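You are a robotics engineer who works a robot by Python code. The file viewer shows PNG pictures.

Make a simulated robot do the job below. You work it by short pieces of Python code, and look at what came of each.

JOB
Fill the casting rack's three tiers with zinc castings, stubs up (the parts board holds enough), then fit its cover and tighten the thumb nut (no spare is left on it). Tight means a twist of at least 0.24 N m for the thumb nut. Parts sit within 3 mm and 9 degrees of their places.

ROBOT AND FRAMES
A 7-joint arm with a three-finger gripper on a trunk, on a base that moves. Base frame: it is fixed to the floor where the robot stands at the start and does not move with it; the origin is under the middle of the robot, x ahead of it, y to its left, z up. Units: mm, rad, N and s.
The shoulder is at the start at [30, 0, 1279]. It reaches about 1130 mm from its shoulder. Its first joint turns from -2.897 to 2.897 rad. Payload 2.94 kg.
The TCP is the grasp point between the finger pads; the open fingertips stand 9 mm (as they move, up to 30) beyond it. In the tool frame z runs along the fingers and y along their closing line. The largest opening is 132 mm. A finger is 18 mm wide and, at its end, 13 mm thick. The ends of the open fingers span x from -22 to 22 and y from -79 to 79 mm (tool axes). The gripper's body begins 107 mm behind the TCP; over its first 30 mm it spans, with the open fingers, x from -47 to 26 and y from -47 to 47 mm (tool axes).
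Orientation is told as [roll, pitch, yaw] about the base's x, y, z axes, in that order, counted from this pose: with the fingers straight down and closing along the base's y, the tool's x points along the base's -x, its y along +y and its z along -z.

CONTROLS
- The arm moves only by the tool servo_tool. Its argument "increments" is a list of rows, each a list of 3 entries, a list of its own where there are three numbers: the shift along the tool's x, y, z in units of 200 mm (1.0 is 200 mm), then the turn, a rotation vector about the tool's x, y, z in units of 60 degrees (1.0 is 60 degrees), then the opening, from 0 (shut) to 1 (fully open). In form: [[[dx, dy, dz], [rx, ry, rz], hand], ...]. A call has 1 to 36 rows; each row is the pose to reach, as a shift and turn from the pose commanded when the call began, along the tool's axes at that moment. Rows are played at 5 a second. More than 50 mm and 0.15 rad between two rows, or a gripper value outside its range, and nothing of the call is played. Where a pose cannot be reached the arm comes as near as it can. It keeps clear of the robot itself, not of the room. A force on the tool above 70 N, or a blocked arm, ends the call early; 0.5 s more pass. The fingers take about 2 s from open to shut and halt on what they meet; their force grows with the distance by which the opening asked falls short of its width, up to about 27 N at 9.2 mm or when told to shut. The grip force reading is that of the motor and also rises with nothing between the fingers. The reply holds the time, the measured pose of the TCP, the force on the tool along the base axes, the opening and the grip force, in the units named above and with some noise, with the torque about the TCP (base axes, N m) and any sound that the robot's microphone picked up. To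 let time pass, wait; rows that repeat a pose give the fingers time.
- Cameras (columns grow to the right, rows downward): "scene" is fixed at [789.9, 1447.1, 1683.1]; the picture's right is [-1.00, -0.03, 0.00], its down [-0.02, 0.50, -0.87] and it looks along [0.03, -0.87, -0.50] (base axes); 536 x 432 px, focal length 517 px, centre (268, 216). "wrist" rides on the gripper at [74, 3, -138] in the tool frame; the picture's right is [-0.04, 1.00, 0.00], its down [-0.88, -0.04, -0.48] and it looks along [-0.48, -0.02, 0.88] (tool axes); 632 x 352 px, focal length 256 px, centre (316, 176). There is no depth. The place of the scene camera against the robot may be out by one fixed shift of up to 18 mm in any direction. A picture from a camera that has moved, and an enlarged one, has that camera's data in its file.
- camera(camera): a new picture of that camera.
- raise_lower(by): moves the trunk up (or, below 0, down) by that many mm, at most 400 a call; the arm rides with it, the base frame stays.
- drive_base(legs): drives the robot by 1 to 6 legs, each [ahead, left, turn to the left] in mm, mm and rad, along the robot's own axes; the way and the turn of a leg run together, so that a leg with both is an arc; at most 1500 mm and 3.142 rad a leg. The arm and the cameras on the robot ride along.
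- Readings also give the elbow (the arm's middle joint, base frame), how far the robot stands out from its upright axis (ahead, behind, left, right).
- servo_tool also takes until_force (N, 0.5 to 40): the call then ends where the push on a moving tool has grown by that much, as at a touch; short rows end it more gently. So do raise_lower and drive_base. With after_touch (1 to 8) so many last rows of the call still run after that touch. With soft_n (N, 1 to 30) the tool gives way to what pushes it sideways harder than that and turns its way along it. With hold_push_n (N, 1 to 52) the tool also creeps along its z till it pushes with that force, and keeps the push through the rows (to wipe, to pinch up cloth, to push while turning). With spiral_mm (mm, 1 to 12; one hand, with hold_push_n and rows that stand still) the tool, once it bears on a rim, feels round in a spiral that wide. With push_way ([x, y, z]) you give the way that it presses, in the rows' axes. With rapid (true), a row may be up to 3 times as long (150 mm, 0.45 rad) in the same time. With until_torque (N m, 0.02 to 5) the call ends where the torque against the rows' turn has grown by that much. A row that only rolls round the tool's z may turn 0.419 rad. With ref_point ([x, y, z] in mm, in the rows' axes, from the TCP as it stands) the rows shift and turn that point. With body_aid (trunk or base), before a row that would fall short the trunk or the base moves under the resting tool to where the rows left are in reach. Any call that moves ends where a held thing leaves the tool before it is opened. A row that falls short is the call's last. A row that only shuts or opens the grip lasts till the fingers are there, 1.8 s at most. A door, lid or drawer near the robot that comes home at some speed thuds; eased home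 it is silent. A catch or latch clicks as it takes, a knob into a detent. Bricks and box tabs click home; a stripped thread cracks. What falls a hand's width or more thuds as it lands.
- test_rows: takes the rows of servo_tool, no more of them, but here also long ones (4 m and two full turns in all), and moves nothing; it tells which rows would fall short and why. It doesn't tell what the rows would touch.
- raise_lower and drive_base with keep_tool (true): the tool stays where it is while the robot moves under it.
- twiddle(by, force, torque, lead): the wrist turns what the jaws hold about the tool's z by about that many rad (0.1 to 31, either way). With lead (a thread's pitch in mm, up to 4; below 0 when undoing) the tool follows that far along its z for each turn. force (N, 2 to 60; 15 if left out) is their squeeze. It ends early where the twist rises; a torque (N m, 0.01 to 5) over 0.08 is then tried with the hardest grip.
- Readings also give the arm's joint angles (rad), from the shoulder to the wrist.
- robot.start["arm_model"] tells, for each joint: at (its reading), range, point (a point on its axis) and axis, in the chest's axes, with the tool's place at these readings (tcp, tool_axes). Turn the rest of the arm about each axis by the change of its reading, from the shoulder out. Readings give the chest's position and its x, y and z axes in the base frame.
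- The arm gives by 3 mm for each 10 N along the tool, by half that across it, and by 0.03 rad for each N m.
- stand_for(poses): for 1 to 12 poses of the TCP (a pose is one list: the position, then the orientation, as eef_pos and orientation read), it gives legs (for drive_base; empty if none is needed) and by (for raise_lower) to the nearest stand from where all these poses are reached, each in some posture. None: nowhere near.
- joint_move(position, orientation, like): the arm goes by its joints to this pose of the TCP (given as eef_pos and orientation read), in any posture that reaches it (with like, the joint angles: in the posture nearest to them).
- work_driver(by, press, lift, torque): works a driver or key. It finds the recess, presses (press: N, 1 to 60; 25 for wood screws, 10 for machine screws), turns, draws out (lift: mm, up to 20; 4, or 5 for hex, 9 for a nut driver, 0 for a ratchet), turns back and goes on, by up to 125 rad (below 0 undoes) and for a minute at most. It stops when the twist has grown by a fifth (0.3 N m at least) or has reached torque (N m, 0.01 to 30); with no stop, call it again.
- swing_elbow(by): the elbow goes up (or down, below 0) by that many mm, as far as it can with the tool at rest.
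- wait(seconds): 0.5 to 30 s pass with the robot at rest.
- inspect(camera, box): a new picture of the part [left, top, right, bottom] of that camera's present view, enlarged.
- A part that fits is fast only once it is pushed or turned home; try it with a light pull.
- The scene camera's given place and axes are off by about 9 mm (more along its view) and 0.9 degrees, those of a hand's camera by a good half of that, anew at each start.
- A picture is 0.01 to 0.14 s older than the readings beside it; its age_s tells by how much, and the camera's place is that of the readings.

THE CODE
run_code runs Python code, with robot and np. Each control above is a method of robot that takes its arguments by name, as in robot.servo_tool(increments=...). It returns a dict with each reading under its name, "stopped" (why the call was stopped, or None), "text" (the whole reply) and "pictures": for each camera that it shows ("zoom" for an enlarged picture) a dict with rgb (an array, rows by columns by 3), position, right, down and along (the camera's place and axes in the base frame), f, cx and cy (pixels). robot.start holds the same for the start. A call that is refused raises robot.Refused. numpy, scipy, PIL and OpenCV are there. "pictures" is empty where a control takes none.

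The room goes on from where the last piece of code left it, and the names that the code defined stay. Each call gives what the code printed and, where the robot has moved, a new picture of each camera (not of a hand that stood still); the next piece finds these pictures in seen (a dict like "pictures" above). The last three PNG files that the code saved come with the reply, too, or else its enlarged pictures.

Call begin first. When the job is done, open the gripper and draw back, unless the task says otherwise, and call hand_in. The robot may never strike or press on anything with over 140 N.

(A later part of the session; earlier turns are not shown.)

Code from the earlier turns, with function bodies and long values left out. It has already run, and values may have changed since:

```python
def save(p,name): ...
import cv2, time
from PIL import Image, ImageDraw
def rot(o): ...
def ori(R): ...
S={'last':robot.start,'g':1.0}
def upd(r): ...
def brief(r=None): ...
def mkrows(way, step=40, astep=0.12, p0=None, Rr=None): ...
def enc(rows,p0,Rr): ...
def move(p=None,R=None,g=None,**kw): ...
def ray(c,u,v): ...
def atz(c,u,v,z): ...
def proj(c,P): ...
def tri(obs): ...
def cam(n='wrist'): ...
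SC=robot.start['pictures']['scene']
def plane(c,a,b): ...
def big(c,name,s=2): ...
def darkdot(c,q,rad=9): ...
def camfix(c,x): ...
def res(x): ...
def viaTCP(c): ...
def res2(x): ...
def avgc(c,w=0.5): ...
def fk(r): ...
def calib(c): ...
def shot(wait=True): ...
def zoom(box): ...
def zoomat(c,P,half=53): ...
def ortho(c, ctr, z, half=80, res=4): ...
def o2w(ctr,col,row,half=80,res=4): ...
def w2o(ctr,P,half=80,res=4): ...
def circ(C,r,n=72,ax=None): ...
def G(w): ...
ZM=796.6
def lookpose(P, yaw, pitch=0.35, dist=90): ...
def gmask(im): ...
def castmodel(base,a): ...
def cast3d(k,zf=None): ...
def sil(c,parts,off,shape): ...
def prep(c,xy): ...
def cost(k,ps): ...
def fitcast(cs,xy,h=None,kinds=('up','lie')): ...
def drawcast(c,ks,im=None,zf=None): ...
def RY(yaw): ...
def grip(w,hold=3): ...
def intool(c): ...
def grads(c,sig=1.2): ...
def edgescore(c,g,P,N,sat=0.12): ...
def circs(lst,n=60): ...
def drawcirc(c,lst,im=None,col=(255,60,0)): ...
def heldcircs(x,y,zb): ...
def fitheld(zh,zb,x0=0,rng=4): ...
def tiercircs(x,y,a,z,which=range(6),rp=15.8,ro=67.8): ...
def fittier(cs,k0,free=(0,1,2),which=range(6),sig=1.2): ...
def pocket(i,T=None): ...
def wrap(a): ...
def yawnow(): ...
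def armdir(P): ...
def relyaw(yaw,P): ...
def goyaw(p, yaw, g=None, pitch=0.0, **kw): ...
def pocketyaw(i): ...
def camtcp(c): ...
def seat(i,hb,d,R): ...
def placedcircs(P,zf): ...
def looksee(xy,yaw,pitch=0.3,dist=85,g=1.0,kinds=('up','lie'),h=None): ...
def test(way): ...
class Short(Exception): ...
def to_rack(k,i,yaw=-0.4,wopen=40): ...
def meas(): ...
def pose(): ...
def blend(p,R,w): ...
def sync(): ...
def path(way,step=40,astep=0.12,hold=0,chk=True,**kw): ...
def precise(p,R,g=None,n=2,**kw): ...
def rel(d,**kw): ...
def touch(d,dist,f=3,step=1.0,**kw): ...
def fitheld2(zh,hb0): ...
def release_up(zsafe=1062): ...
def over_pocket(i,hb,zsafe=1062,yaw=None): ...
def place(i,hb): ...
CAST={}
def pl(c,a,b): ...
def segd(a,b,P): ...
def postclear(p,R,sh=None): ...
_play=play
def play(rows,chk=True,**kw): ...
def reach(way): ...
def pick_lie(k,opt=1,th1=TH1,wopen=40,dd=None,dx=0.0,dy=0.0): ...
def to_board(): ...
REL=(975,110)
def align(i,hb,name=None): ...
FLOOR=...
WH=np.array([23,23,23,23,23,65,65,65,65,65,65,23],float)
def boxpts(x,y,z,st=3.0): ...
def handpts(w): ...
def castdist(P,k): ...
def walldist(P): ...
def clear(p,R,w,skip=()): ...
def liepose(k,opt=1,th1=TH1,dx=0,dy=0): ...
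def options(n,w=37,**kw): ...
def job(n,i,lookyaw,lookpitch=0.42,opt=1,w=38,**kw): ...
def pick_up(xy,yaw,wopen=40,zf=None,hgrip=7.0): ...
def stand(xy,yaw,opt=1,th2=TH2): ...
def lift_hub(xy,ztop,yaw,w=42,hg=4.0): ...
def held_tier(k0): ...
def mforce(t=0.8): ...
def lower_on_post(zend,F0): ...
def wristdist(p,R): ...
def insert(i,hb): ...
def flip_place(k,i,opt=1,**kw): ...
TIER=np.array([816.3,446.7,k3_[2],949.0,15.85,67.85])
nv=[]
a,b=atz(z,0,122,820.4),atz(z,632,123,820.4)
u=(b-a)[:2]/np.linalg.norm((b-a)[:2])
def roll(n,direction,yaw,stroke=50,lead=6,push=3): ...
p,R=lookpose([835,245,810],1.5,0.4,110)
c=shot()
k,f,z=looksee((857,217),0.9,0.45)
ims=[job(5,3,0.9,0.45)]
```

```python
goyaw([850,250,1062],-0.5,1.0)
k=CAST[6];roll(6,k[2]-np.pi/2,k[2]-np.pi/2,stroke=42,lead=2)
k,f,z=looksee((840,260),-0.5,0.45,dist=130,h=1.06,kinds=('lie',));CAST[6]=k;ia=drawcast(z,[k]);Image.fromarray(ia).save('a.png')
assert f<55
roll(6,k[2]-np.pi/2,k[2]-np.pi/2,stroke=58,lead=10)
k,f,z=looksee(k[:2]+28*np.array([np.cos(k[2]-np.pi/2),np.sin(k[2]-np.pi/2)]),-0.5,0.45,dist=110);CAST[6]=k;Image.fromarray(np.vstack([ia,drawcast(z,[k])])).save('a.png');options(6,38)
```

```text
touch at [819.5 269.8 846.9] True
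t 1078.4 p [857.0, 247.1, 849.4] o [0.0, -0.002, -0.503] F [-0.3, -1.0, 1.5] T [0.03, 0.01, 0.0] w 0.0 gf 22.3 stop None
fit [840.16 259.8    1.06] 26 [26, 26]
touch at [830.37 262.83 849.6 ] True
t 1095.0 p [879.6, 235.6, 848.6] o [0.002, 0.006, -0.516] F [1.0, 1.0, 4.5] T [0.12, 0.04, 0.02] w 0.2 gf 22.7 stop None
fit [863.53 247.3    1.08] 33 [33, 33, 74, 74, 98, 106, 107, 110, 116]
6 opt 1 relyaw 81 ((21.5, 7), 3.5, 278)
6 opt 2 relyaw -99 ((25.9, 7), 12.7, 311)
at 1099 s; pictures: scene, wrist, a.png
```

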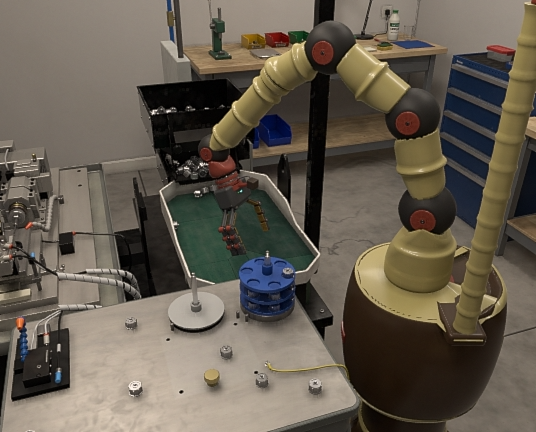

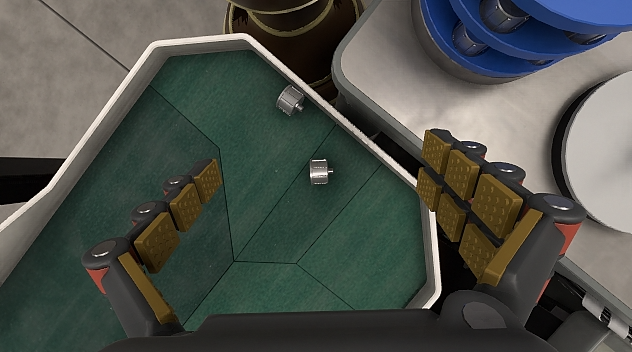

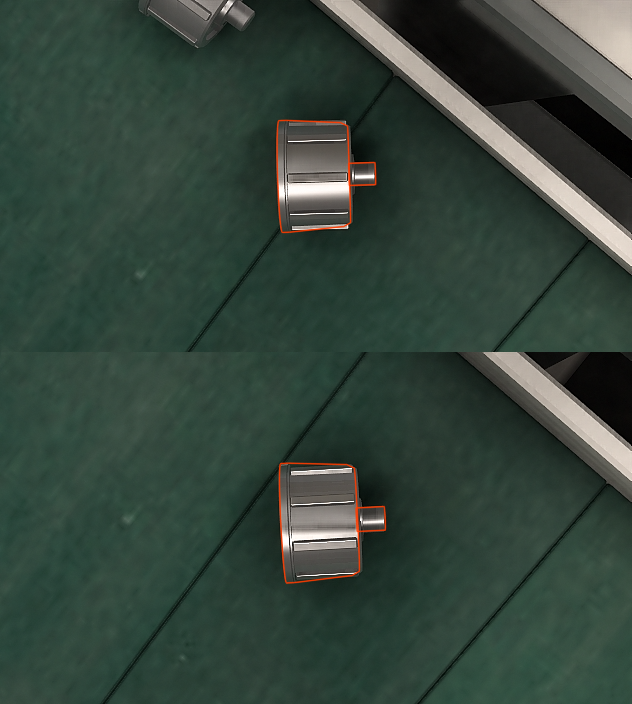

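```python
def rollout(n,yawoff,stroke,lead,lookyaw,dist=110):
    k=CAST[n];dr=k[2]-np.pi/2;roll(n,dr,dr+yawoff,stroke=stroke,lead=lead)
    k2,f,z=looksee(k[:2]+stroke/2*np.array([np.cos(dr),np.sin(dr)]),lookyaw,0.45,dist=dist,h=k[2],kinds=('lie',))
    Image.fromarray(drawcast(z,[k2])).save('look.png')
    if f>55: raise Short('roll look')
    CAST[n]=k2
rollout(6,0,58,10,-0.5)
ims=[job(6,0,0.6,0.45)]
Image.fromarray(np.vstack(ims)).save('a.png')
goyaw([830,220,1062],1.5,1.0)
rollout(7,np.pi,44,2,1.3,120)
rollout(7,np.pi,58,10,1.3,110)
options(7,38)
```

```text
touch at [853.61 250.25 849.9 ] True
t 1110.3 p [906.0, 223.4, 848.6] o [-0.004, -0.001, -0.484] F [0.3, 2.1, 4.5] T [0.07, 0.02, 0.02] w 0.0 gf 21.0 stop None
fit [887.09 234.9    1.09] 25 [25, 25]
fit [887.6  234.08   1.09] 39 [39, 73, 114, 115, 116, 117, 118, 118, 119]
clear ((47.5, 7), 23.5, 278)
at pick err [ 0.02  0.01 -0.95] False
release err [ 0.07  0.03 -1.03] w 27.1 True [0.792, -0.099, 1.368, 1.337, 1.616, 0.583, -2.339]
fit [962.05 107.67] 25 [25, 78, 80, 80, 80, 81, 82, 83, 84]
held [ 1.    0.25 35.51] [ 1.09  0.12 35.34] score 0.79 w 26.9
tier [816.55 446.69 947.32] 0.76 delta [-0.45  0.68 -6.69]
tier [815.84 447.3  947.45] 0.77 delta [-0.18 -0.3  -6.37]
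tier [816.74 446.63 946.98] 0.77 delta [-0.07 -0.21 -0.1 ]
retry
tier [816.09 445.74 946.89] 0.77 delta [-0.13  0.33 -4.04]
tier [816.46 446.89 947.2 ] 0.77 delta [-0.25  0.16  3.41]
seated, in tool [ 0.27 -0.13 -3.41]
touch at [787.23 262.22 847.8 ] True
t 1182.6 p [803.6, 219.6, 847.3] o [0.0, -0.001, 1.972] F [-0.6, 1.2, 1.5] T [-0.01, 0.04, 0.01] w 0.2 gf 22.6 stop None
fit [794.34 239.15   0.39] 30 [30, 30]
touch at [792.51 249.27 849.8 ] True
t 1198.8 p [815.0, 196.8, 848.6] o [0.001, -0.002, 1.964] F [0.0, 0.0, 2.0] T [0.03, 0.02, 0.01] w 0.1 gf 22.7 stop None
fit [804.44 213.71   0.4 ] 24 [24, 24]
7 opt 1 relyaw 49 (None, 23.1, 204)
7 opt 2 relyaw -131 (None, 24.1, 204)
at 1203 s; pictures: scene, wrist, a.png, look.png
```

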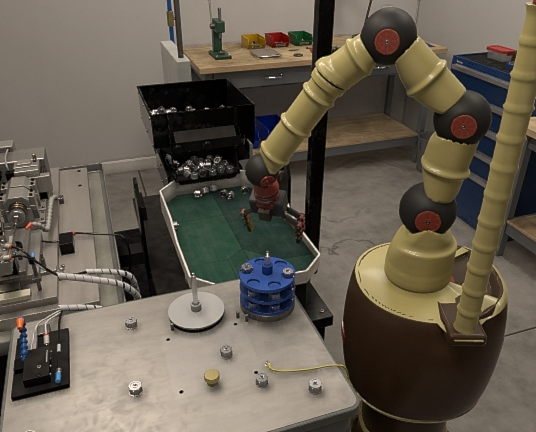

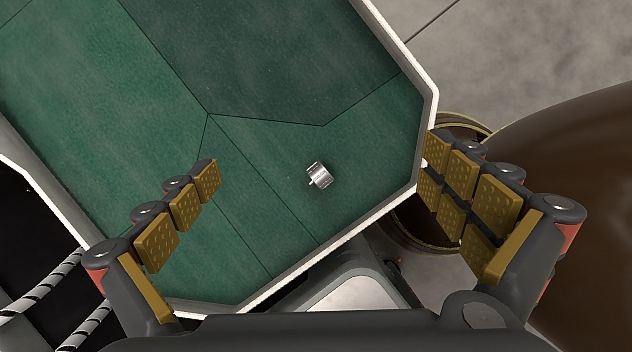

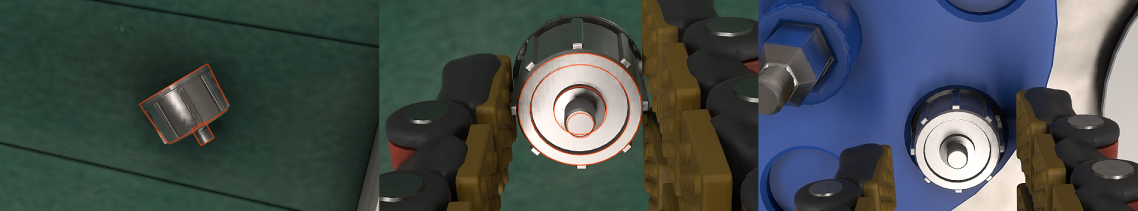

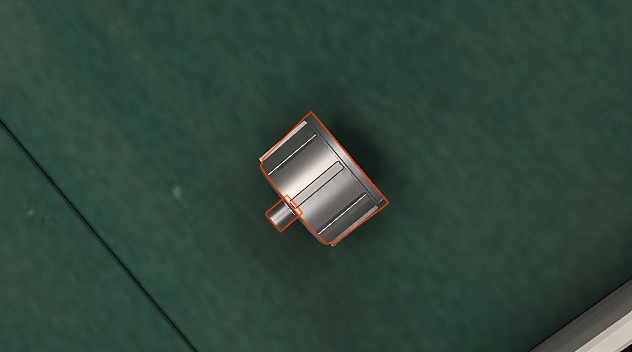

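```python
TIER[3]=947.6
ims=[job(7,1,0.9,0.45)]
Image.fromarray(np.vstack(ims)).save('a.png')
to_board();goyaw([980,50,1000],1.0)
fv=[]
for P,yaw,pit,dist in [([1120,0,810],1.6,0.35,120),([1000,-200,810],1.7,0.45,130),([1000,-200,810],-0.9,-0.1,190)]:
    p,R=lookpose(P,yaw,pit,dist);print(p,wristdist(p,R),postclear(p,R))
    if yaw<0: goyaw([980,-80,980],0.0)
    goyaw(p,yaw,1.0,pit);c=shot();fv.append((c,zoomat(c,P,70 if len(fv)==0 else 120)))
Image.fromarray(np.vstack([np.hstack([c['rgb'],z['rgb']]) for c,z in fv])).save('b.png')
```

```text
fit [804.22 213.73   0.39] 23 [23, 23, 63, 63, 109, 110, 113, 114, 114]
clear (None, 23.2, 203)
at pick err [ 0.05 -0.06 -0.97] False
release err [-0.05  0.11 -0.42] w 27.2 True [0.792, -0.183, 1.501, 1.234, 1.536, 0.586, -2.246]
fit [962.55 108.77] 23 [23, 78, 78, 79, 79, 79, 80, 84, 85]
held [ 0.75  0.25 35.56] [ 0.96  0.12 35.23] score 0.8 w 26.8
tier [817.13 446.66 947.71] 0.75 delta [-0.38  1.16 -5.13]
tier [816.95 446.14 947.67] 0.77 delta [ 0.74  0.07 -5.7 ]
tier [817.49 447.04 947.45] 0.76 delta [-0.38 -0.81 -5.99]
tier [817.85 446.91 947.45] 0.77 delta [ 0.5   0.07 -5.08]
tier [816.56 447.16 947.3 ] 0.73 delta [-0.59  0.58  3.33]
seated, in tool [ 0.57  0.59 -3.33]
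[1118.05  -17.53  928.7 ] 751.983295753472 232.92482586562642
[ 998.13 -206.29  939.83] 736.5700671877103 96.7419840165127
[ 936.76 -114.04  967.2 ] 700.847736296281 62.57211832751932
at 1269 s; pictures: scene, wrist, look.png, a.png, b.png
```

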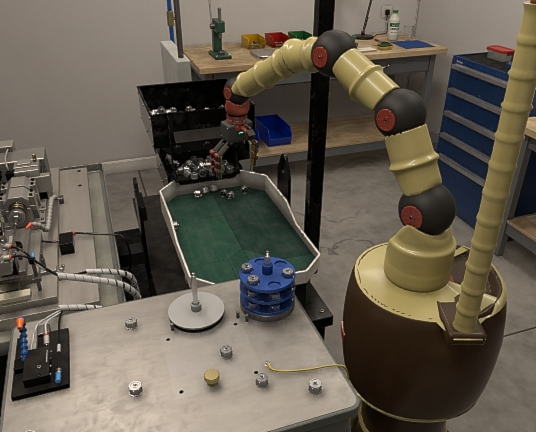

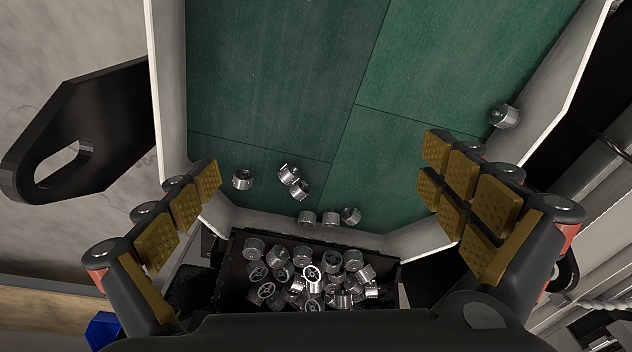

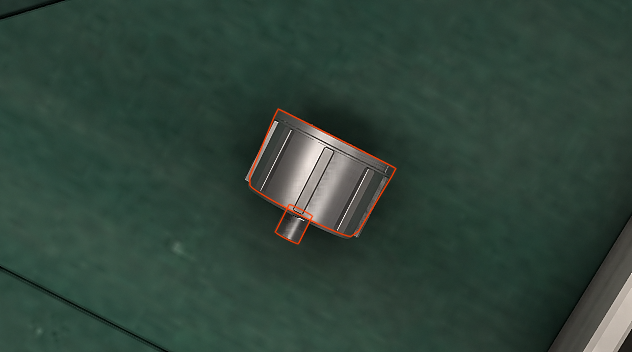

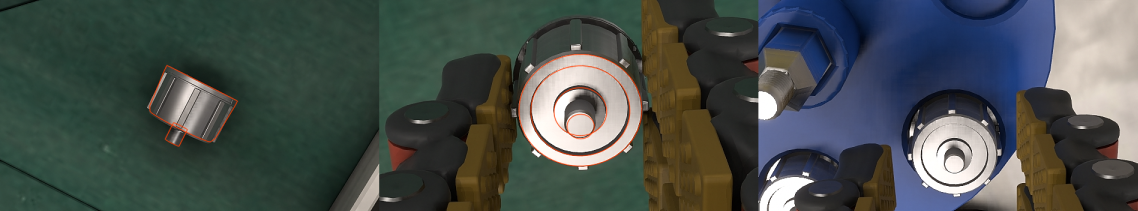

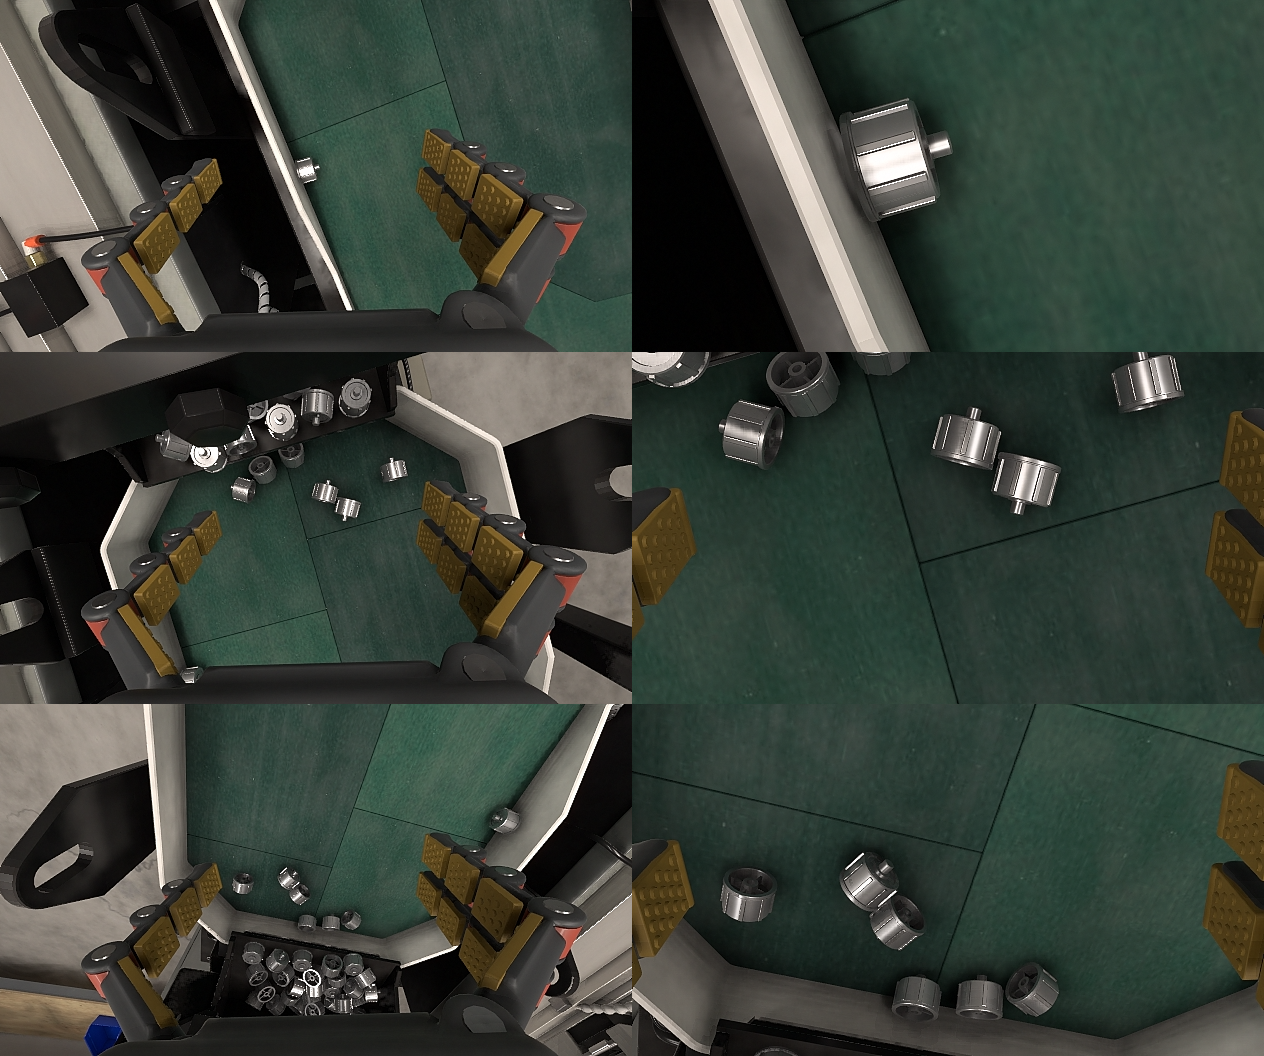

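```python
z=fv[1][1]
for n,h in ((16,4.5),(17,1.4),(18,5.0),(19,6.1)):
    k,f,o=fitcast([z],CAST[n][:2],h,('lie',));print(n,k[:2],np.degrees(k[2:]),round(f));CAST[n]=k
ia=drawcast(z,[CAST[n] for n in (16,17,18,19)])
z=fv[0][1]
a,b=atz(z,800-632,40,ZM),atz(z,925-632,348,ZM);print('floor edge',a,b,np.degrees(np.arctan2(*(b-a)[1::-1])))
tipp=atz(z,949-632,142,ZM+13.7);f1=atz(z,841-632,114,ZM+13.7);f2=atz(z,869-632,219,ZM+13.7);m=(f1+f2)/2
h=np.arctan2(*(tipp-m)[1::-1]);print(tipp,f1,f2,np.linalg.norm(f1-f2),np.linalg.norm(tipp-m),np.degrees(h),np.degrees(np.arctan2(*(f2-f1)[1::-1]))+90)
k22=np.array([*(tipp[:2]-14.8*np.array([np.cos(h),np.sin(h)])),h]);print(k22)
ib=drawcast(z,[k22])
print('knob1',tri([(SC,207.6,144.8),(fv[1][0],205,58)]));print('knob2',tri([(SC,180.1,148),(fv[1][0],8,127)]))
print('plate tip',tri([(fv[0][0],45,20),(fv[2][0],578,275)]),tri([(fv[0][0],45,20),(SC,136,179)]))
print('plate -x tip',tri([(fv[2][0],5,180),(SC,284,154)]))
print('chute lip',tri([(fv[1][0],395,62),(fv[2][0],232,229)]),tri([(fv[1][0],140,135),(fv[2][0],398,258)]))
Image.fromarray(np.vstack([ia,ib])).resize((1264,1408),Image.LANCZOS).save('a.png')
```

```text
16 [ 995.27 -237.93] [259.78] 38
17 [ 968.57 -223.84] [80.55] 34
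18 [ 920.93 -268.97] [287.56] 31
19 [1087.46 -233.97] [351.11] 32
floor edge [1157.4   -32.52  796.6 ] [1126.98   47.78  796.6 ] 110.74646655796721
[1120.01   -7.87  810.3 ] [1146.09  -14.94  810.3 ] [1139.83   10.93  810.3 ] 26.61944780729945 23.683471536684667 -165.6579501857584 193.5958845671282
[1134.35   -4.21   -2.89]
knob1 (array([1055.04, -253.17,  993.01]), [5.2, 5.2])
knob2 (array([1146.83, -217.71,  990.84]), [6.8, 6.8])
plate tip (array([1256.19,  -88.51,  942.3 ]), [14.6, 14.6]) (array([1286.27, -112.42,  924.74]), [1.4, 1.4])
plate -x tip (array([ 789.17, -211.15,  983.05]), [1.1, 1.1])
chute lip (array([ 937.62, -311.47,  859.52]), [0.1, 0.1]) (array([1168.4 , -226.28,  858.27]), [4.1, 4.1])
at 1269 s; pictures: a.png
```

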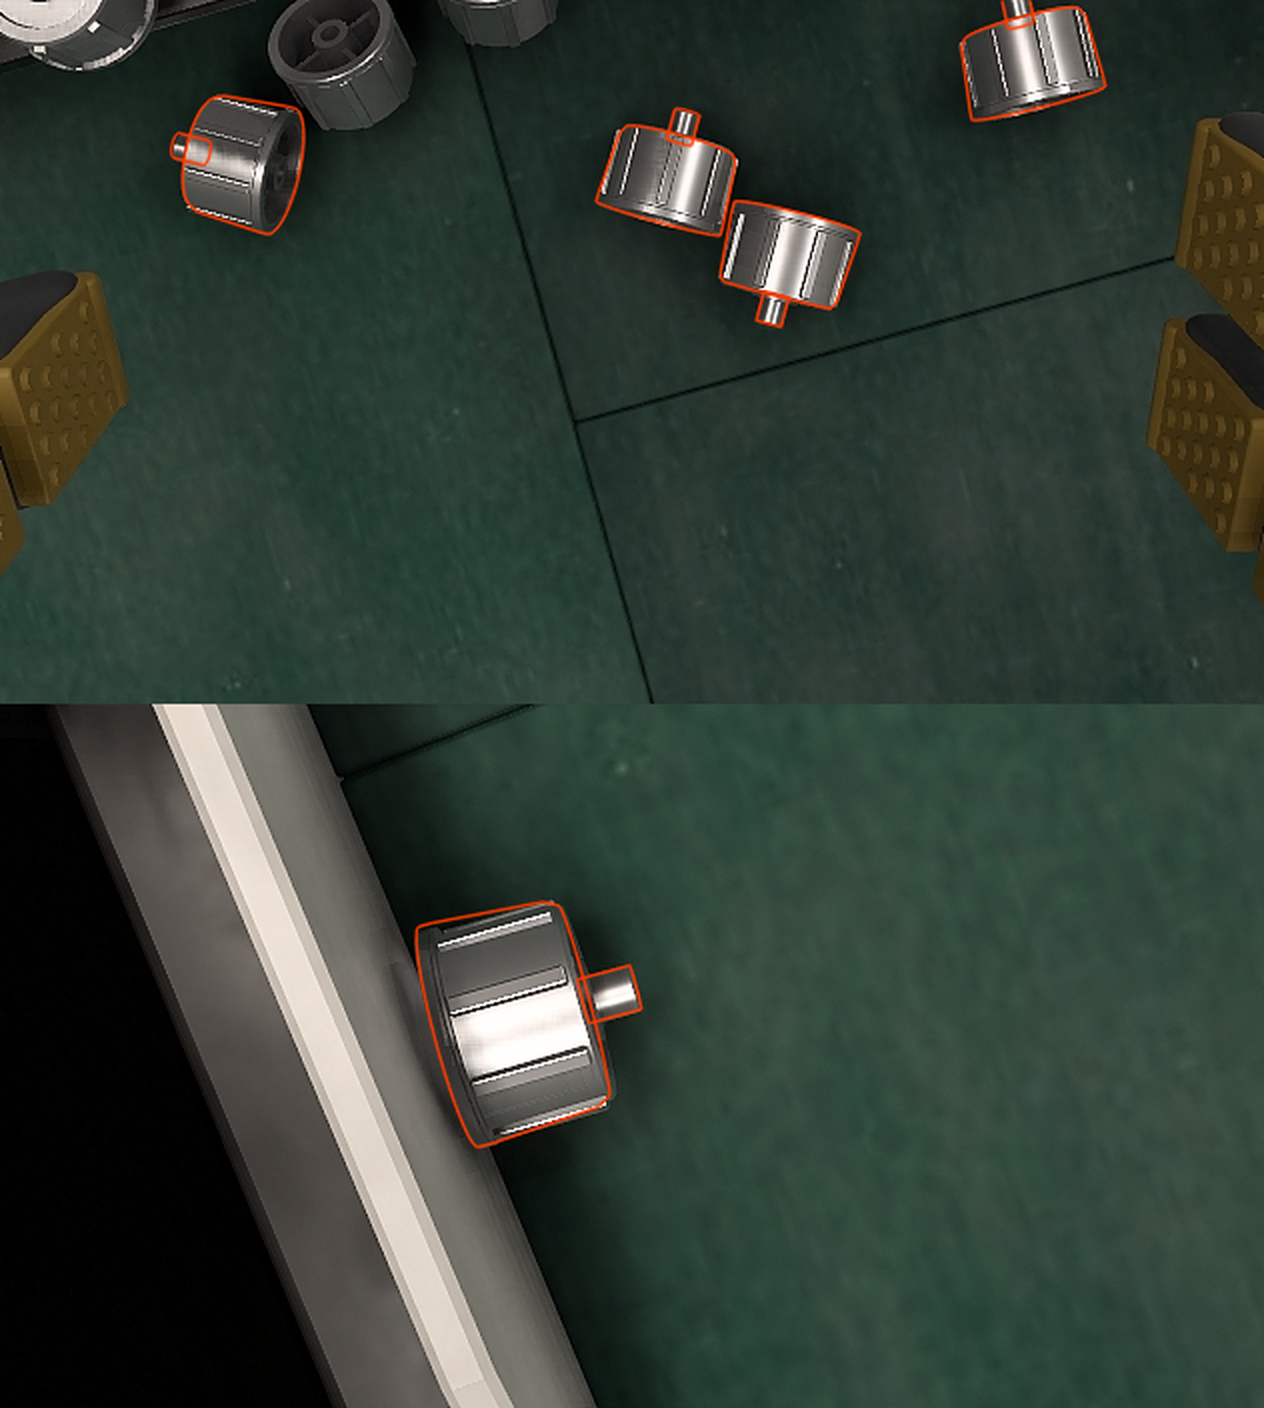

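```python
CAST[22]=k22
hv=[]
goyaw([940,-40,990],-1.35)
for p in ([930,-60,980],[1050,-20,980]):
    move(p,rot([0,-0.6,-1.35]));c=shot();hv.append(c)
move([1000,-20,990],RY(-1.35))
def brighten(im,g=0.5): return (255*(im/255.)**g).astype(np.uint8)
Image.fromarray(np.vstack([cv2.resize(brighten(c['rgb']),None,fx=2,fy=2,interpolation=cv2.INTER_CUBIC) for c in hv])).save('a.png')
```

```text
at 1277 s; pictures: scene, wrist, a.png
```

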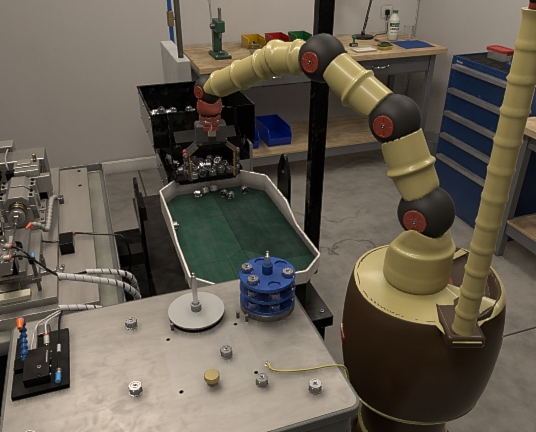

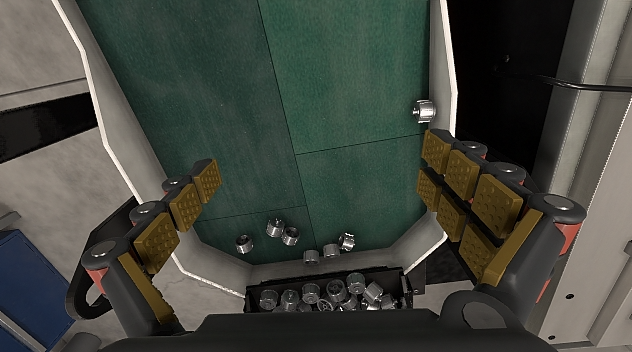

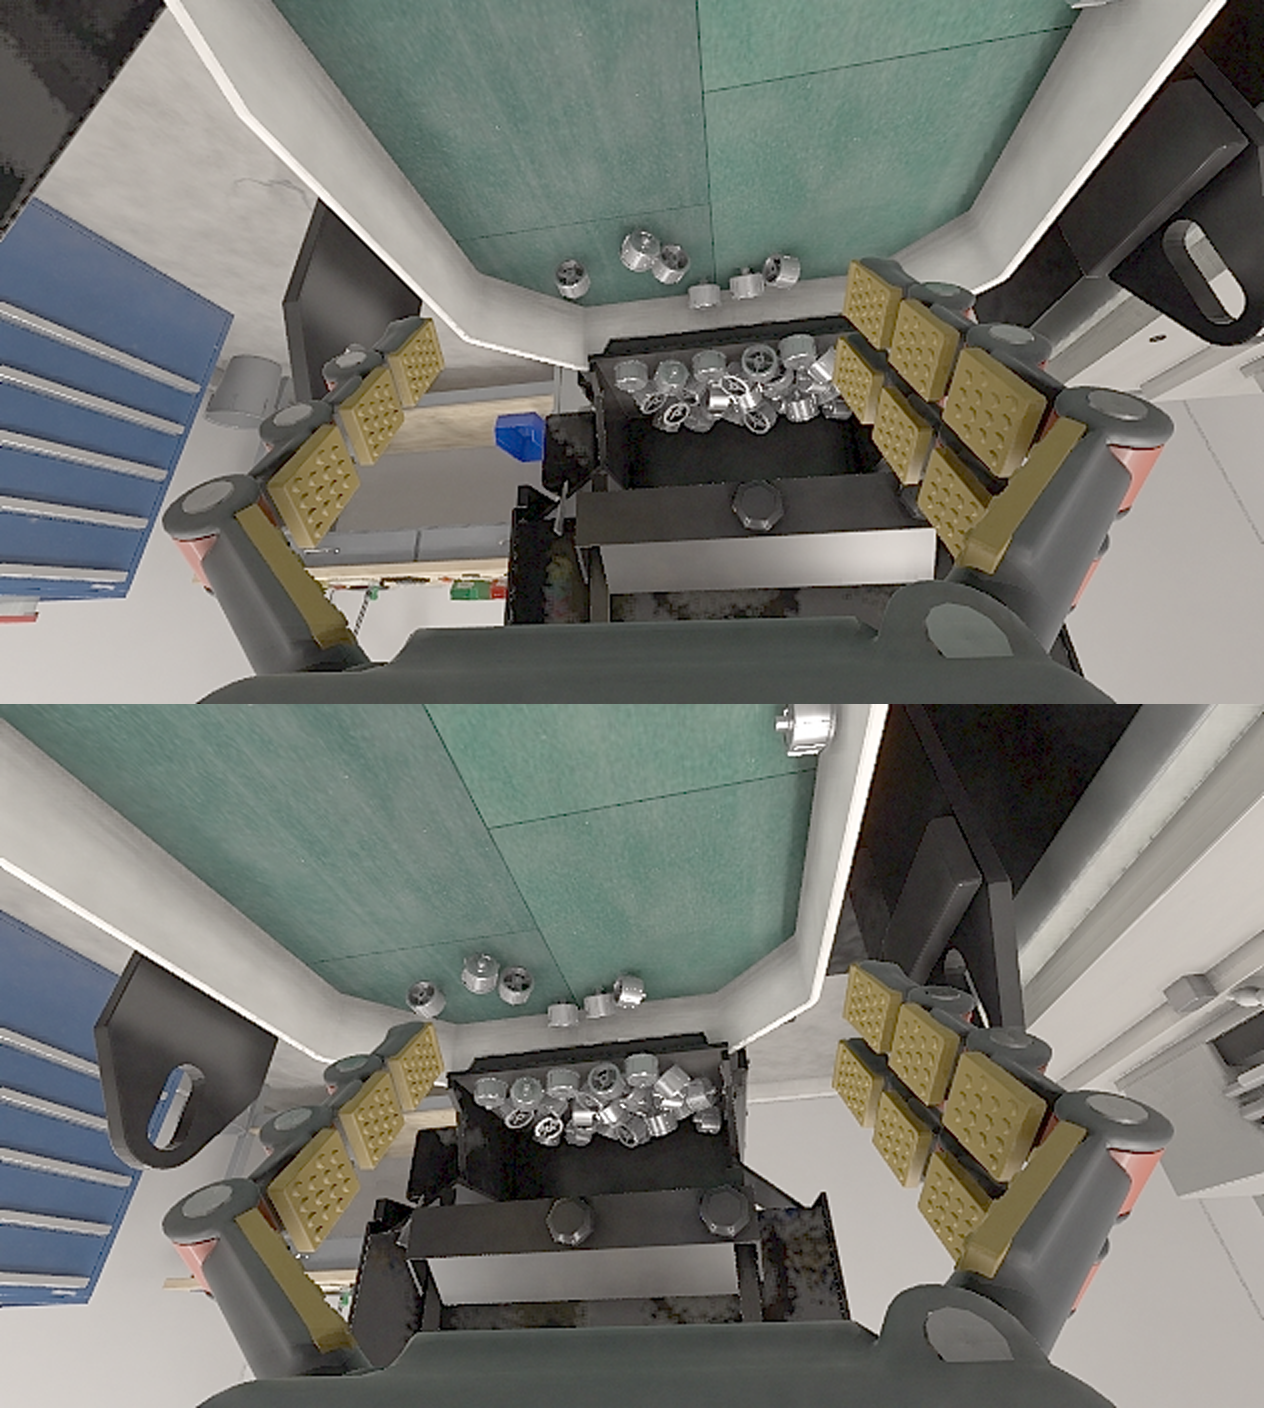

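```python
h0,h1=hv
def T2(a,b): return tri([(h0,a[0]/2,a[1]/2),(h1,b[0]/2,(b[1]-704)/2)])
print('knob face',T2((759,505),(570,1222)))
print('bar low -x',T2((581,492),(413,1207)),'bar top -x',T2((577,547),(408,1259)))
print('plate +x corner',T2((1245,146),(978,879)),T2((1195,78),(950,818)))
print('plate -x',T2((298,301),(107,1025)),T2((420,305),(277,1037)))
print('wall top +x far',T2((1004,279),(816,1001)))
print('knob again',tri([(h0,759/2,505/2),(h1,570/2,(1222-704)/2),(fv[1][0],205,58)]))
print('plate+x tip',tri([(h0,1243/2,342/2),(fv[0][0],45,20)]))
```

```text
knob face (array([1044.66, -241.58,  994.54]), [1.1, 1.1])
bar low -x (array([ 932.69, -287.84,  977.33]), [0.5, 0.5]) bar top -x (array([ 931.94, -302.91, 1011.85]), [0.1, 0.1])
plate +x corner (array([1240.85,  -43.03,  853.29]), [0.2, 0.2]) (array([1241.5 ,  -42.82,  803.43]), [1.5, 1.5])
plate -x (array([ 758.65, -200.59,  887.97]), [0.1, 0.1]) (array([ 804.61, -286.28,  839.2 ]), [5.4, 5.4])
wall top +x far (array([1210.05, -160.35,  855.7 ]), [0.3, 0.3])
knob again (array([1047.59, -251.26,  993.25]), [2.0, 2.4, 1.5])
plate+x tip (array([1282.1 , -108.23,  928.19]), [2.4, 2.4])
at 1277 s; pictures: none, as the robot has not moved
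```

```python
NH=np.array([-0.353,0.935]);HB=np.array([932.7,-287.8])
BODY=np.vstack([boxpts((-50,28),(-48,48),(-230,-100),14),boxpts((58,98),(-18,24),(-170,-128),10),boxpts((-45,45),(-50,50),(-310,-230),20)])
def hopclear(p,R):
    P=p+np.vstack([BODY,boxpts((-25,25),(-S['g']*66-22,S['g']*66+22),(-100,28),20)])@R.T
    dn=(P[:,:2]-HB)@NH;dz=965-P[:,2]
    d=np.where(dz>0,np.hypot(np.maximum(dn,0),dz),dn).min()
    d=min(d,np.linalg.norm(P-[1046,-247,994],axis=1).min()-20,np.linalg.norm(P-[1140,-212,994],axis=1).min()-20)
    # side plates
    for a,b,zt in (((755,-150),(805,-290),990),((1245,-30),(1300,-170),945)):
        a=np.array(a,float);u=np.array(b)-a;t=np.clip((P[:,:2]-a)@u/(u@u),0,1);dd=np.linalg.norm(P[:,:2]-a-t[:,None]*u,axis=1)-15
        d=min(d,np.hypot(np.maximum(dd,0),np.maximum(P[:,2]-zt,0)).min())
    return d
def play(rows,chk=True,**kw):
    m=min(postclear(p,R) for p,R,g in rows)
    if m<12: raise Short(f'post clearance {m:.0f}')
    g0=S['g'];m=1e9
    for p,R,g in rows:
        if p[1]<60: S['g']=max(g,0);m=min(m,hopclear(p,R))
    S['g']=g0
    if m<10: raise Short(f'hopper clearance {m:.0f}')
    return _play(rows,chk,**kw)
def roll_lean(n,dr,yaw,lean,stroke,lead,push=3):
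    k=CAST[n];dv=np.array([np.cos(dr),np.sin(dr),0]);R=rot([lean,0,yaw])
    t=np.array([k[0],k[1],ZM+27.6])-dv*lead-R@np.array([0,10.5,26.0])
    print('clear',hopclear(t,R),hopclear(t+dv*stroke,R),postclear(t+dv*stroke,R),wristdist(t,R),R[:,2])
    move(t-R[:,2]*80,R,G(1.0));move(t+[0,0,9],R,step=20,hold=1)
    r=touch([0,0,-1],16,2.5,step=0.9);print('touch at',pose()[0]-t,bool(r['stopped']))
    if not r['stopped']: rel(-R[:,2]*40);raise Short('no touch')
    r=rel(dv*stroke,step=2.2,hold=1,hold_push_n=push);brief()
    rel([0,0,6],step=1.5);rel(-R[:,2]*70)
def look_far(xy,h):
    P=np.array([xy[0],xy[1],810.]);p,R=lookpose(P,-1.25,-0.05,150);move(p,R,0.7);c=shot();z=zoomat(c,P,70);return z
goyaw([970,-100,950],-0.16,G(1.0))
k=CAST[17];roll_lean(17,k[2]+np.pi/2,k[2]-np.pi/2,-0.33,30,-6)
z=look_far((975,-228),0)
for n,xy in ((17,(954,-221.5)),(16,CAST[16][:2])):
    k,f,o=fitcast([z],xy,CAST[n][2],('lie',));print(n,k[:2],np.degrees(k[2]),f);CAST[n]=k
Image.fromarray(drawcast(z,[CAST[16],CAST[17]])).save('a.png')
```

```text
clear 12.799219762345244 27.70013484855425 71.0160604278766 761.8796780748021 [-0.05 -0.32 -0.95]
touch at [-0.23 -0.11 -2.4 ] True
t 1289.4 p [931.8, -220.5, 849.8] o [-0.326, -0.001, -0.165] F [-0.9, 0.3, 3.3] T [-0.02, -0.05, 0.08] w 0.0 gf 21.0 stop None
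17 [ 951.23 -220.15] 81.23461317641487 34.697663090380914
16 [ 993.74 -237.39] 259.1590427684961 57.943533518063056
at 1295 s; pictures: scene, wrist, a.png
```

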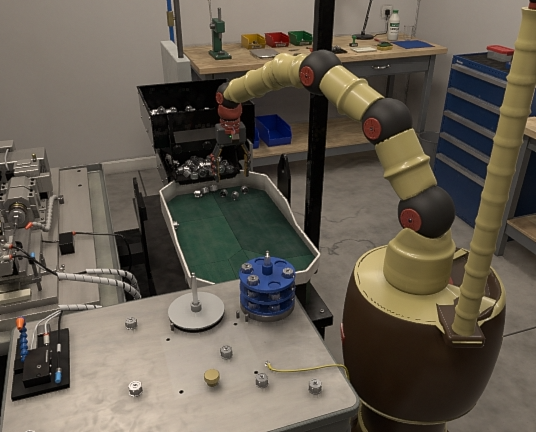

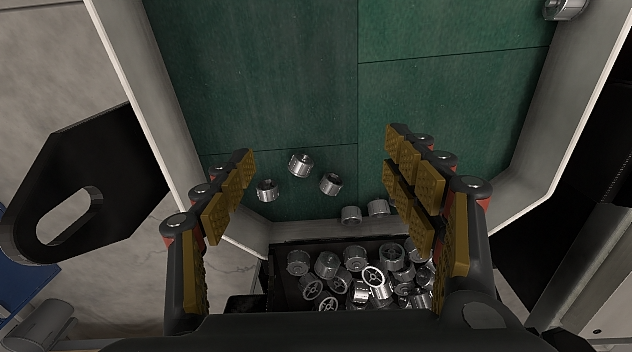

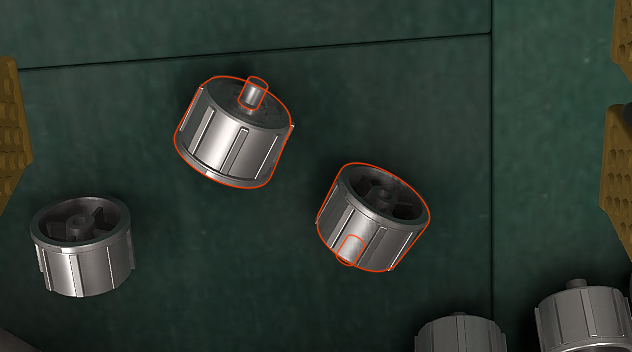

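```python
CAST[16]=np.array([994.8,-237.8,np.radians(259.6)])
goyaw([950,-120,950],-0.16,G(1.0))
k=CAST[17];roll_lean(17,k[2]+np.pi/2,k[2]-np.pi/2,-0.33,26,-6)
z=look_far((965,-226),0)
for n,xy in ((17,(938,-218)),(16,CAST[16][:2])):
    k,f,o=fitcast([z],xy,CAST[n][2],('lie',));print(n,k[:2],np.degrees(k[2]),f)
    if n==17: CAST[n]=k
Image.fromarray(drawcast(z,[CAST[16],CAST[17]])).save('a.png')
S['g'],g0=G(37),S['g']
for th in (15,18):
    p,R=liepose(CAST[17],2,np.radians(th));print(th,clear(p,R,37,(17,)),hopclear(p,R),hopclear(p+[0,0,80],R),wristdist(p,R))
for th in (-15,-20,-24):
    p,R=liepose(CAST[16],1,np.radians(th));print(th,clear(p,R,37,(16,17)),hopclear(p,R),hopclear(p+[0,0,80],R),wristdist(p,R))
S['g']=g0
```

```text
clear 22.613933669644958 35.333356690330355 64.63778784260367 746.5230450682155 [-0.05 -0.32 -0.95]
touch at [-0.05 -0.05 -2.7 ] True
t 1306.6 p [919.4, -218.0, 849.2] o [-0.331, -0.004, -0.154] F [0.7, 0.8, 3.9] T [0.0, -0.07, 0.03] w 0.0 gf 20.4 stop None
17 [ 939.49 -218.11] 81.26848624025145 38.277392666546
16 [ 994.44 -237.06] 260.12120897886206 56.8509139444592
15 ((7.0, 16), 57.1, 68) 29.906636533510003 24.426305724299038 748.2392216116732
18 ((7.6, 16), 58.1, 76) 35.74207032039028 30.64414008907795 739.0737666779964
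-15 ((1.7, 21), 20.1, 73) -13.554671717346196 -14.462571963935847 802.323584713802
-20 ((2.5, 21), 21.9, 86) -6.599379130095995 -4.211012303885025 788.4958953995678
-24 ((3.2, 21), 23.5, 96) 5.199662404050638 1.6423107843412303 778.0680240314169
at 1311 s; pictures: scene, wrist, a.png
```

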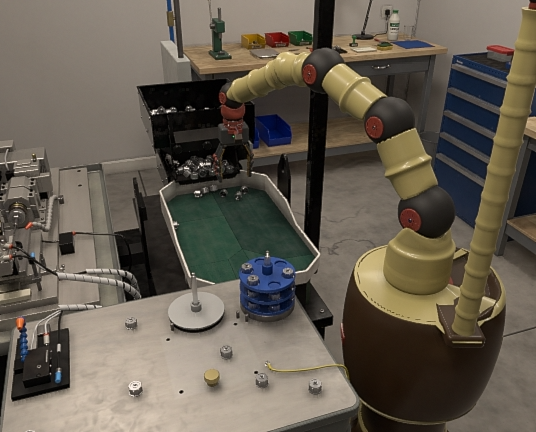

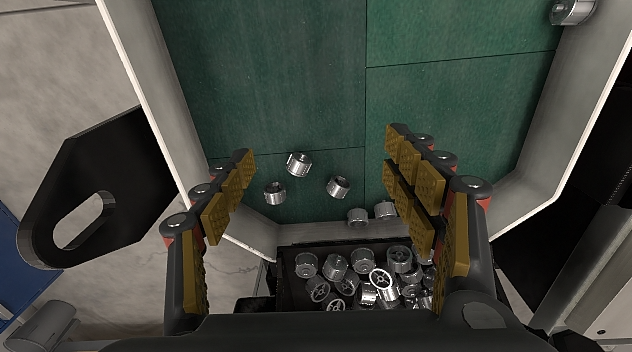

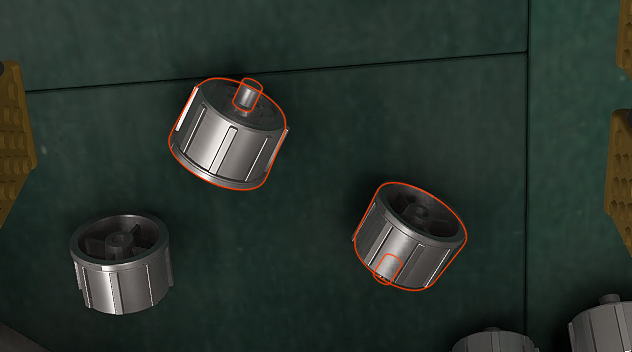

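```python
k=CAST.pop(17)
move(g=G(37),hold=1)
pick_lie(k,2,wopen=37);rel([20,110,10])
def finish(i,opt):
    if opt==1: stand(REL,0.1);ly=0.1;e=(REL[0]-12,REL[1]-1)
    else: stand((930,90),0.9,2);ly=0.4;e=(938,100)
    k2,f,z=looksee(e,ly)
    if len(k2)!=2 or f>55: Image.fromarray(drawcast(z,[k2])).save('bad.png');raise Short('not upright')
    return to_rack(k2,i,ly)
im=finish(4,2);Image.fromarray(im).save('a.png')
k=CAST[16];S['g'],g0=G(1),S['g']
for lean in (-0.33,-0.45,-0.55):
    R=rot([lean,0,k[2]+np.pi/2]);dv=np.array([np.cos(k[2]-np.pi/2),np.sin(k[2]-np.pi/2),0]);t=np.array([k[0],k[1],ZM+27.6])-R@np.array([0,10.5,26.0])
    print(lean,hopclear(t,R),hopclear(t-R[:,2]*80,R),dv)
S['g']=g0
```

```text
at pick err [ 0.08 -0.01 -0.96] False
release err [-0.08 -0.07 -0.52] w 27.5 True [0.253, 0.565, 0.644, 1.279, -0.78, 1.169, -0.642]
fit [936.79 100.93] 21 [21, 78, 79, 80, 81, 81, 82, 82, 83]
held [ 0.   0.  35.5] [ 0.05  0.14 35.47] score 0.8 w 27.2
tier [815.55 446.99 947.83] 0.71 delta [-0.82  0.05 -4.97]
tier [817.13 448.23 947.23] 0.71 delta [ 1.05  1.2  -5.74]
tier [816.77 447.17 947.6 ] 0.69 delta [ 0.2  -0.79 -6.16]
tier [816.79 446.95 947.34] 0.7 delta [ 0.21 -0.69 -6.38]
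tier [817.32 447.79 947.7 ] 0.7 delta [-0.49  1.22  3.38]
seated, in tool [-1.29  0.25 -3.38]
-0.33 -14.003038732613167 8.794870935413801 [-0.98  0.18  0.  ]
-0.45 -4.652218923766693 28.87248103471584 [-0.98  0.18  0.  ]
-0.55 10.71894321761199 42.12459995490707 [-0.98  0.18  0.  ]
at 1368 s; pictures: scene, wrist, a.png
```

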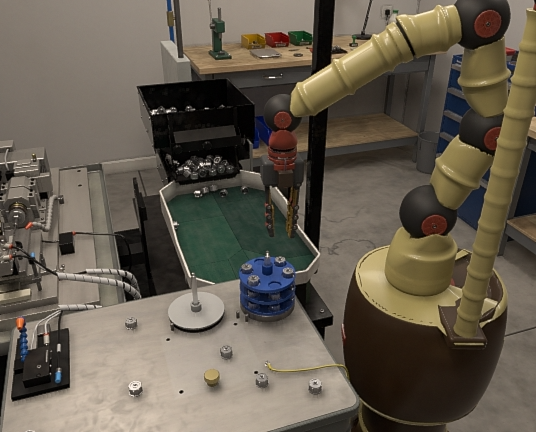

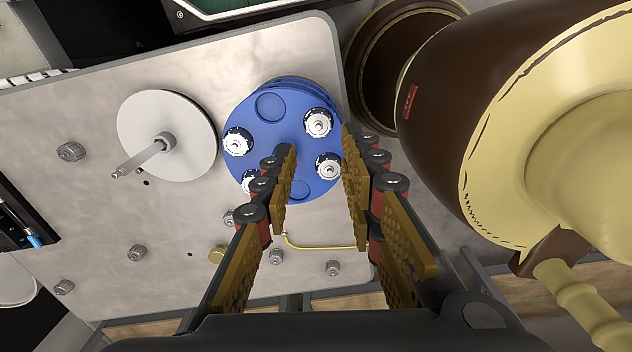

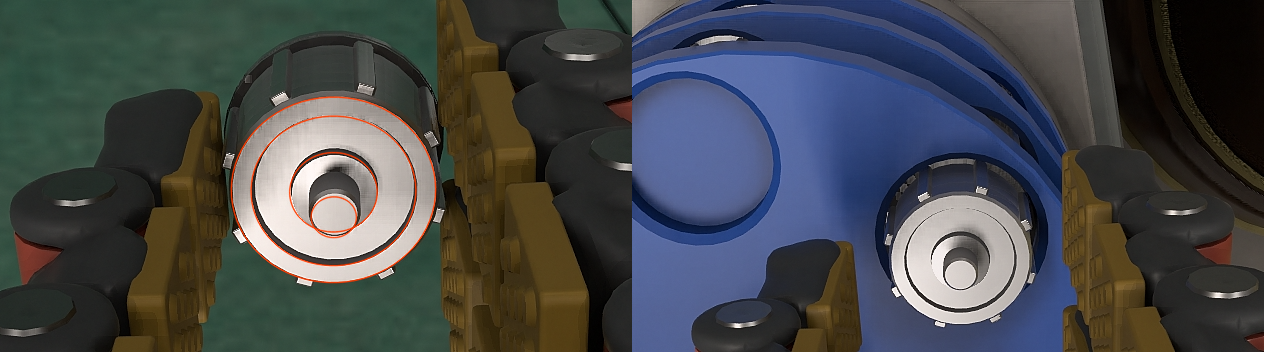

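```python
def roll_lean(n,dr,yaw,lean,stroke,lead,push=3):
    k=CAST[n];dv=np.array([np.cos(dr),np.sin(dr),0]);R=rot([lean,0,yaw])
    t=np.array([k[0],k[1],ZM+27.6])-dv*lead-R@np.array([0,11.0,24.0])
    print('clear',round(hopclear(t+[0,0,9],R)),round(hopclear(t+dv*stroke,R)),round(postclear(t+dv*stroke,R)))
    move(t-R[:,2]*80,R,G(1.0));move(t+[0,0,9],R,step=20,hold=1)
    r=touch([0,0,-1],16,2.5,step=0.9);print('touch at',pose()[0]-t,bool(r['stopped']))
    if not r['stopped']: rel(-R[:,2]*40);raise Short('no touch')
    r=rel(dv*stroke,step=2.2,hold=1,hold_push_n=push,push_way=(R.T@[0,0,-1.]).tolist());brief()
    rel([0,0,5],step=1.5);rel(-R[:,2]*70)
to_board();goyaw([980,-100,950],-0.18,G(1.0))
k=CAST[16];roll_lean(16,k[2]-np.pi/2,k[2]+np.pi/2,-0.63,50,5)
rel([0,40,30]);z=look_far((970,-233),0)
k,f,o=fitcast([z],(970,-233),CAST[16][2],('lie',));print(k[:2],np.degrees(k[2]),f);CAST[16]=k
Image.fromarray(drawcast(z,[CAST[16]])).save('a.png')
```

```text
clear 16 42 106
touch at [ 0.01  0.08 -1.67] True
t 1386.3 p [950.7, -224.7, 848.6] o [-0.631, -0.003, -0.18] F [-0.5, -0.2, 4.6] T [-0.05, -0.05, 0.0] w 0.0 gf 21.7 stop None
[ 967.97 -233.03] 260.6733187910894 47.621948349822155
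at 1392 s; pictures: scene, wrist, a.png
```

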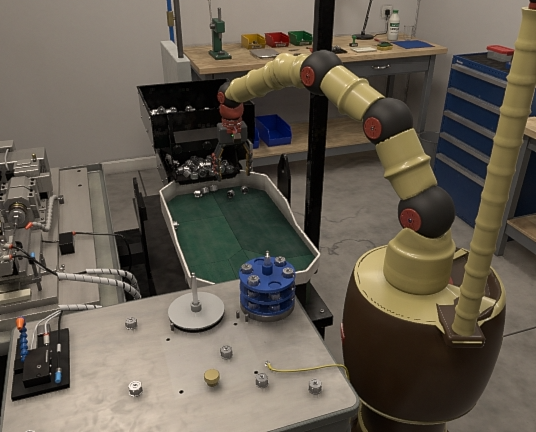

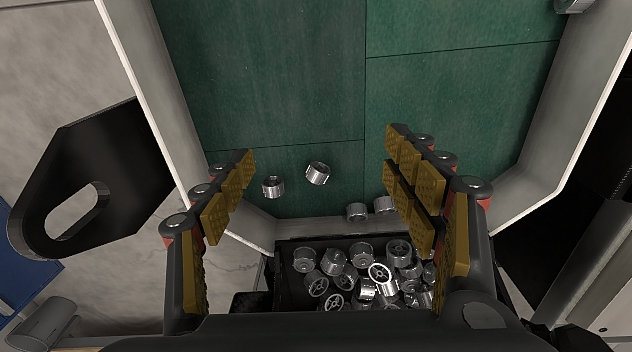

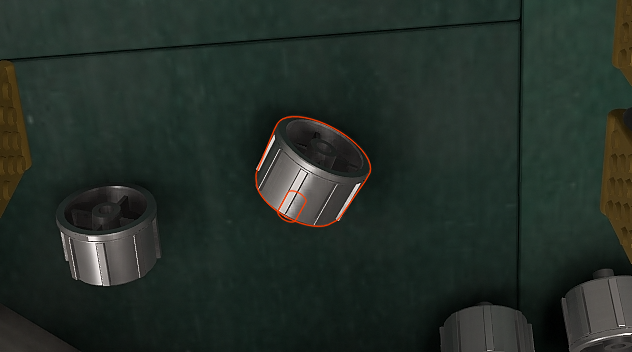

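```python
goyaw([960,-120,950],-0.17,G(1.0))
k=CAST[16];roll_lean(16,k[2]-np.pi/2,k[2]+np.pi/2,-0.5,26,-6)
rel([0,40,30]);z=look_far((954,-231),0)
k,f,o=fitcast([z],(954,-231),CAST[16][2],('lie',));print(k[:2],np.degrees(k[2]),f);CAST[16]=k
Image.fromarray(drawcast(z,[CAST[16]])).save('a.png')
S['g'],g0=G(37),S['g']
for th in (-15,-18,-20):
    p,R=liepose(CAST[16],1,np.radians(th));print(th,clear(p,R,37,(16,)),hopclear(p,R),hopclear(p+[0,0,80],R),wristdist(p,R))
S['g']=g0
```

```text
clear 20 37 79
touch at [-0.06  0.34 -1.44] True
t 1403.8 p [937.0, -224.9, 849.4] o [-0.503, -0.007, -0.159] F [-0.4, 1.4, 3.5] T [0.01, -0.08, 0.03] w 0.2 gf 16.0 stop None
[ 958.46 -231.84] 260.41324379411986 52.681530011997836
-15 ((18.1, 18), 37.7, 72) 10.212785411726557 4.4043714096811915 771.4926179465563
-18 ((18.0, 18), 38.7, 66) 17.504141642956473 10.569185846769052 762.5813780364289
-20 ((18.1, 18), 39.4, 71) 21.010229893936227 14.742614736082894 756.8049247124877
at 1410 s; pictures: scene, wrist, a.png
```

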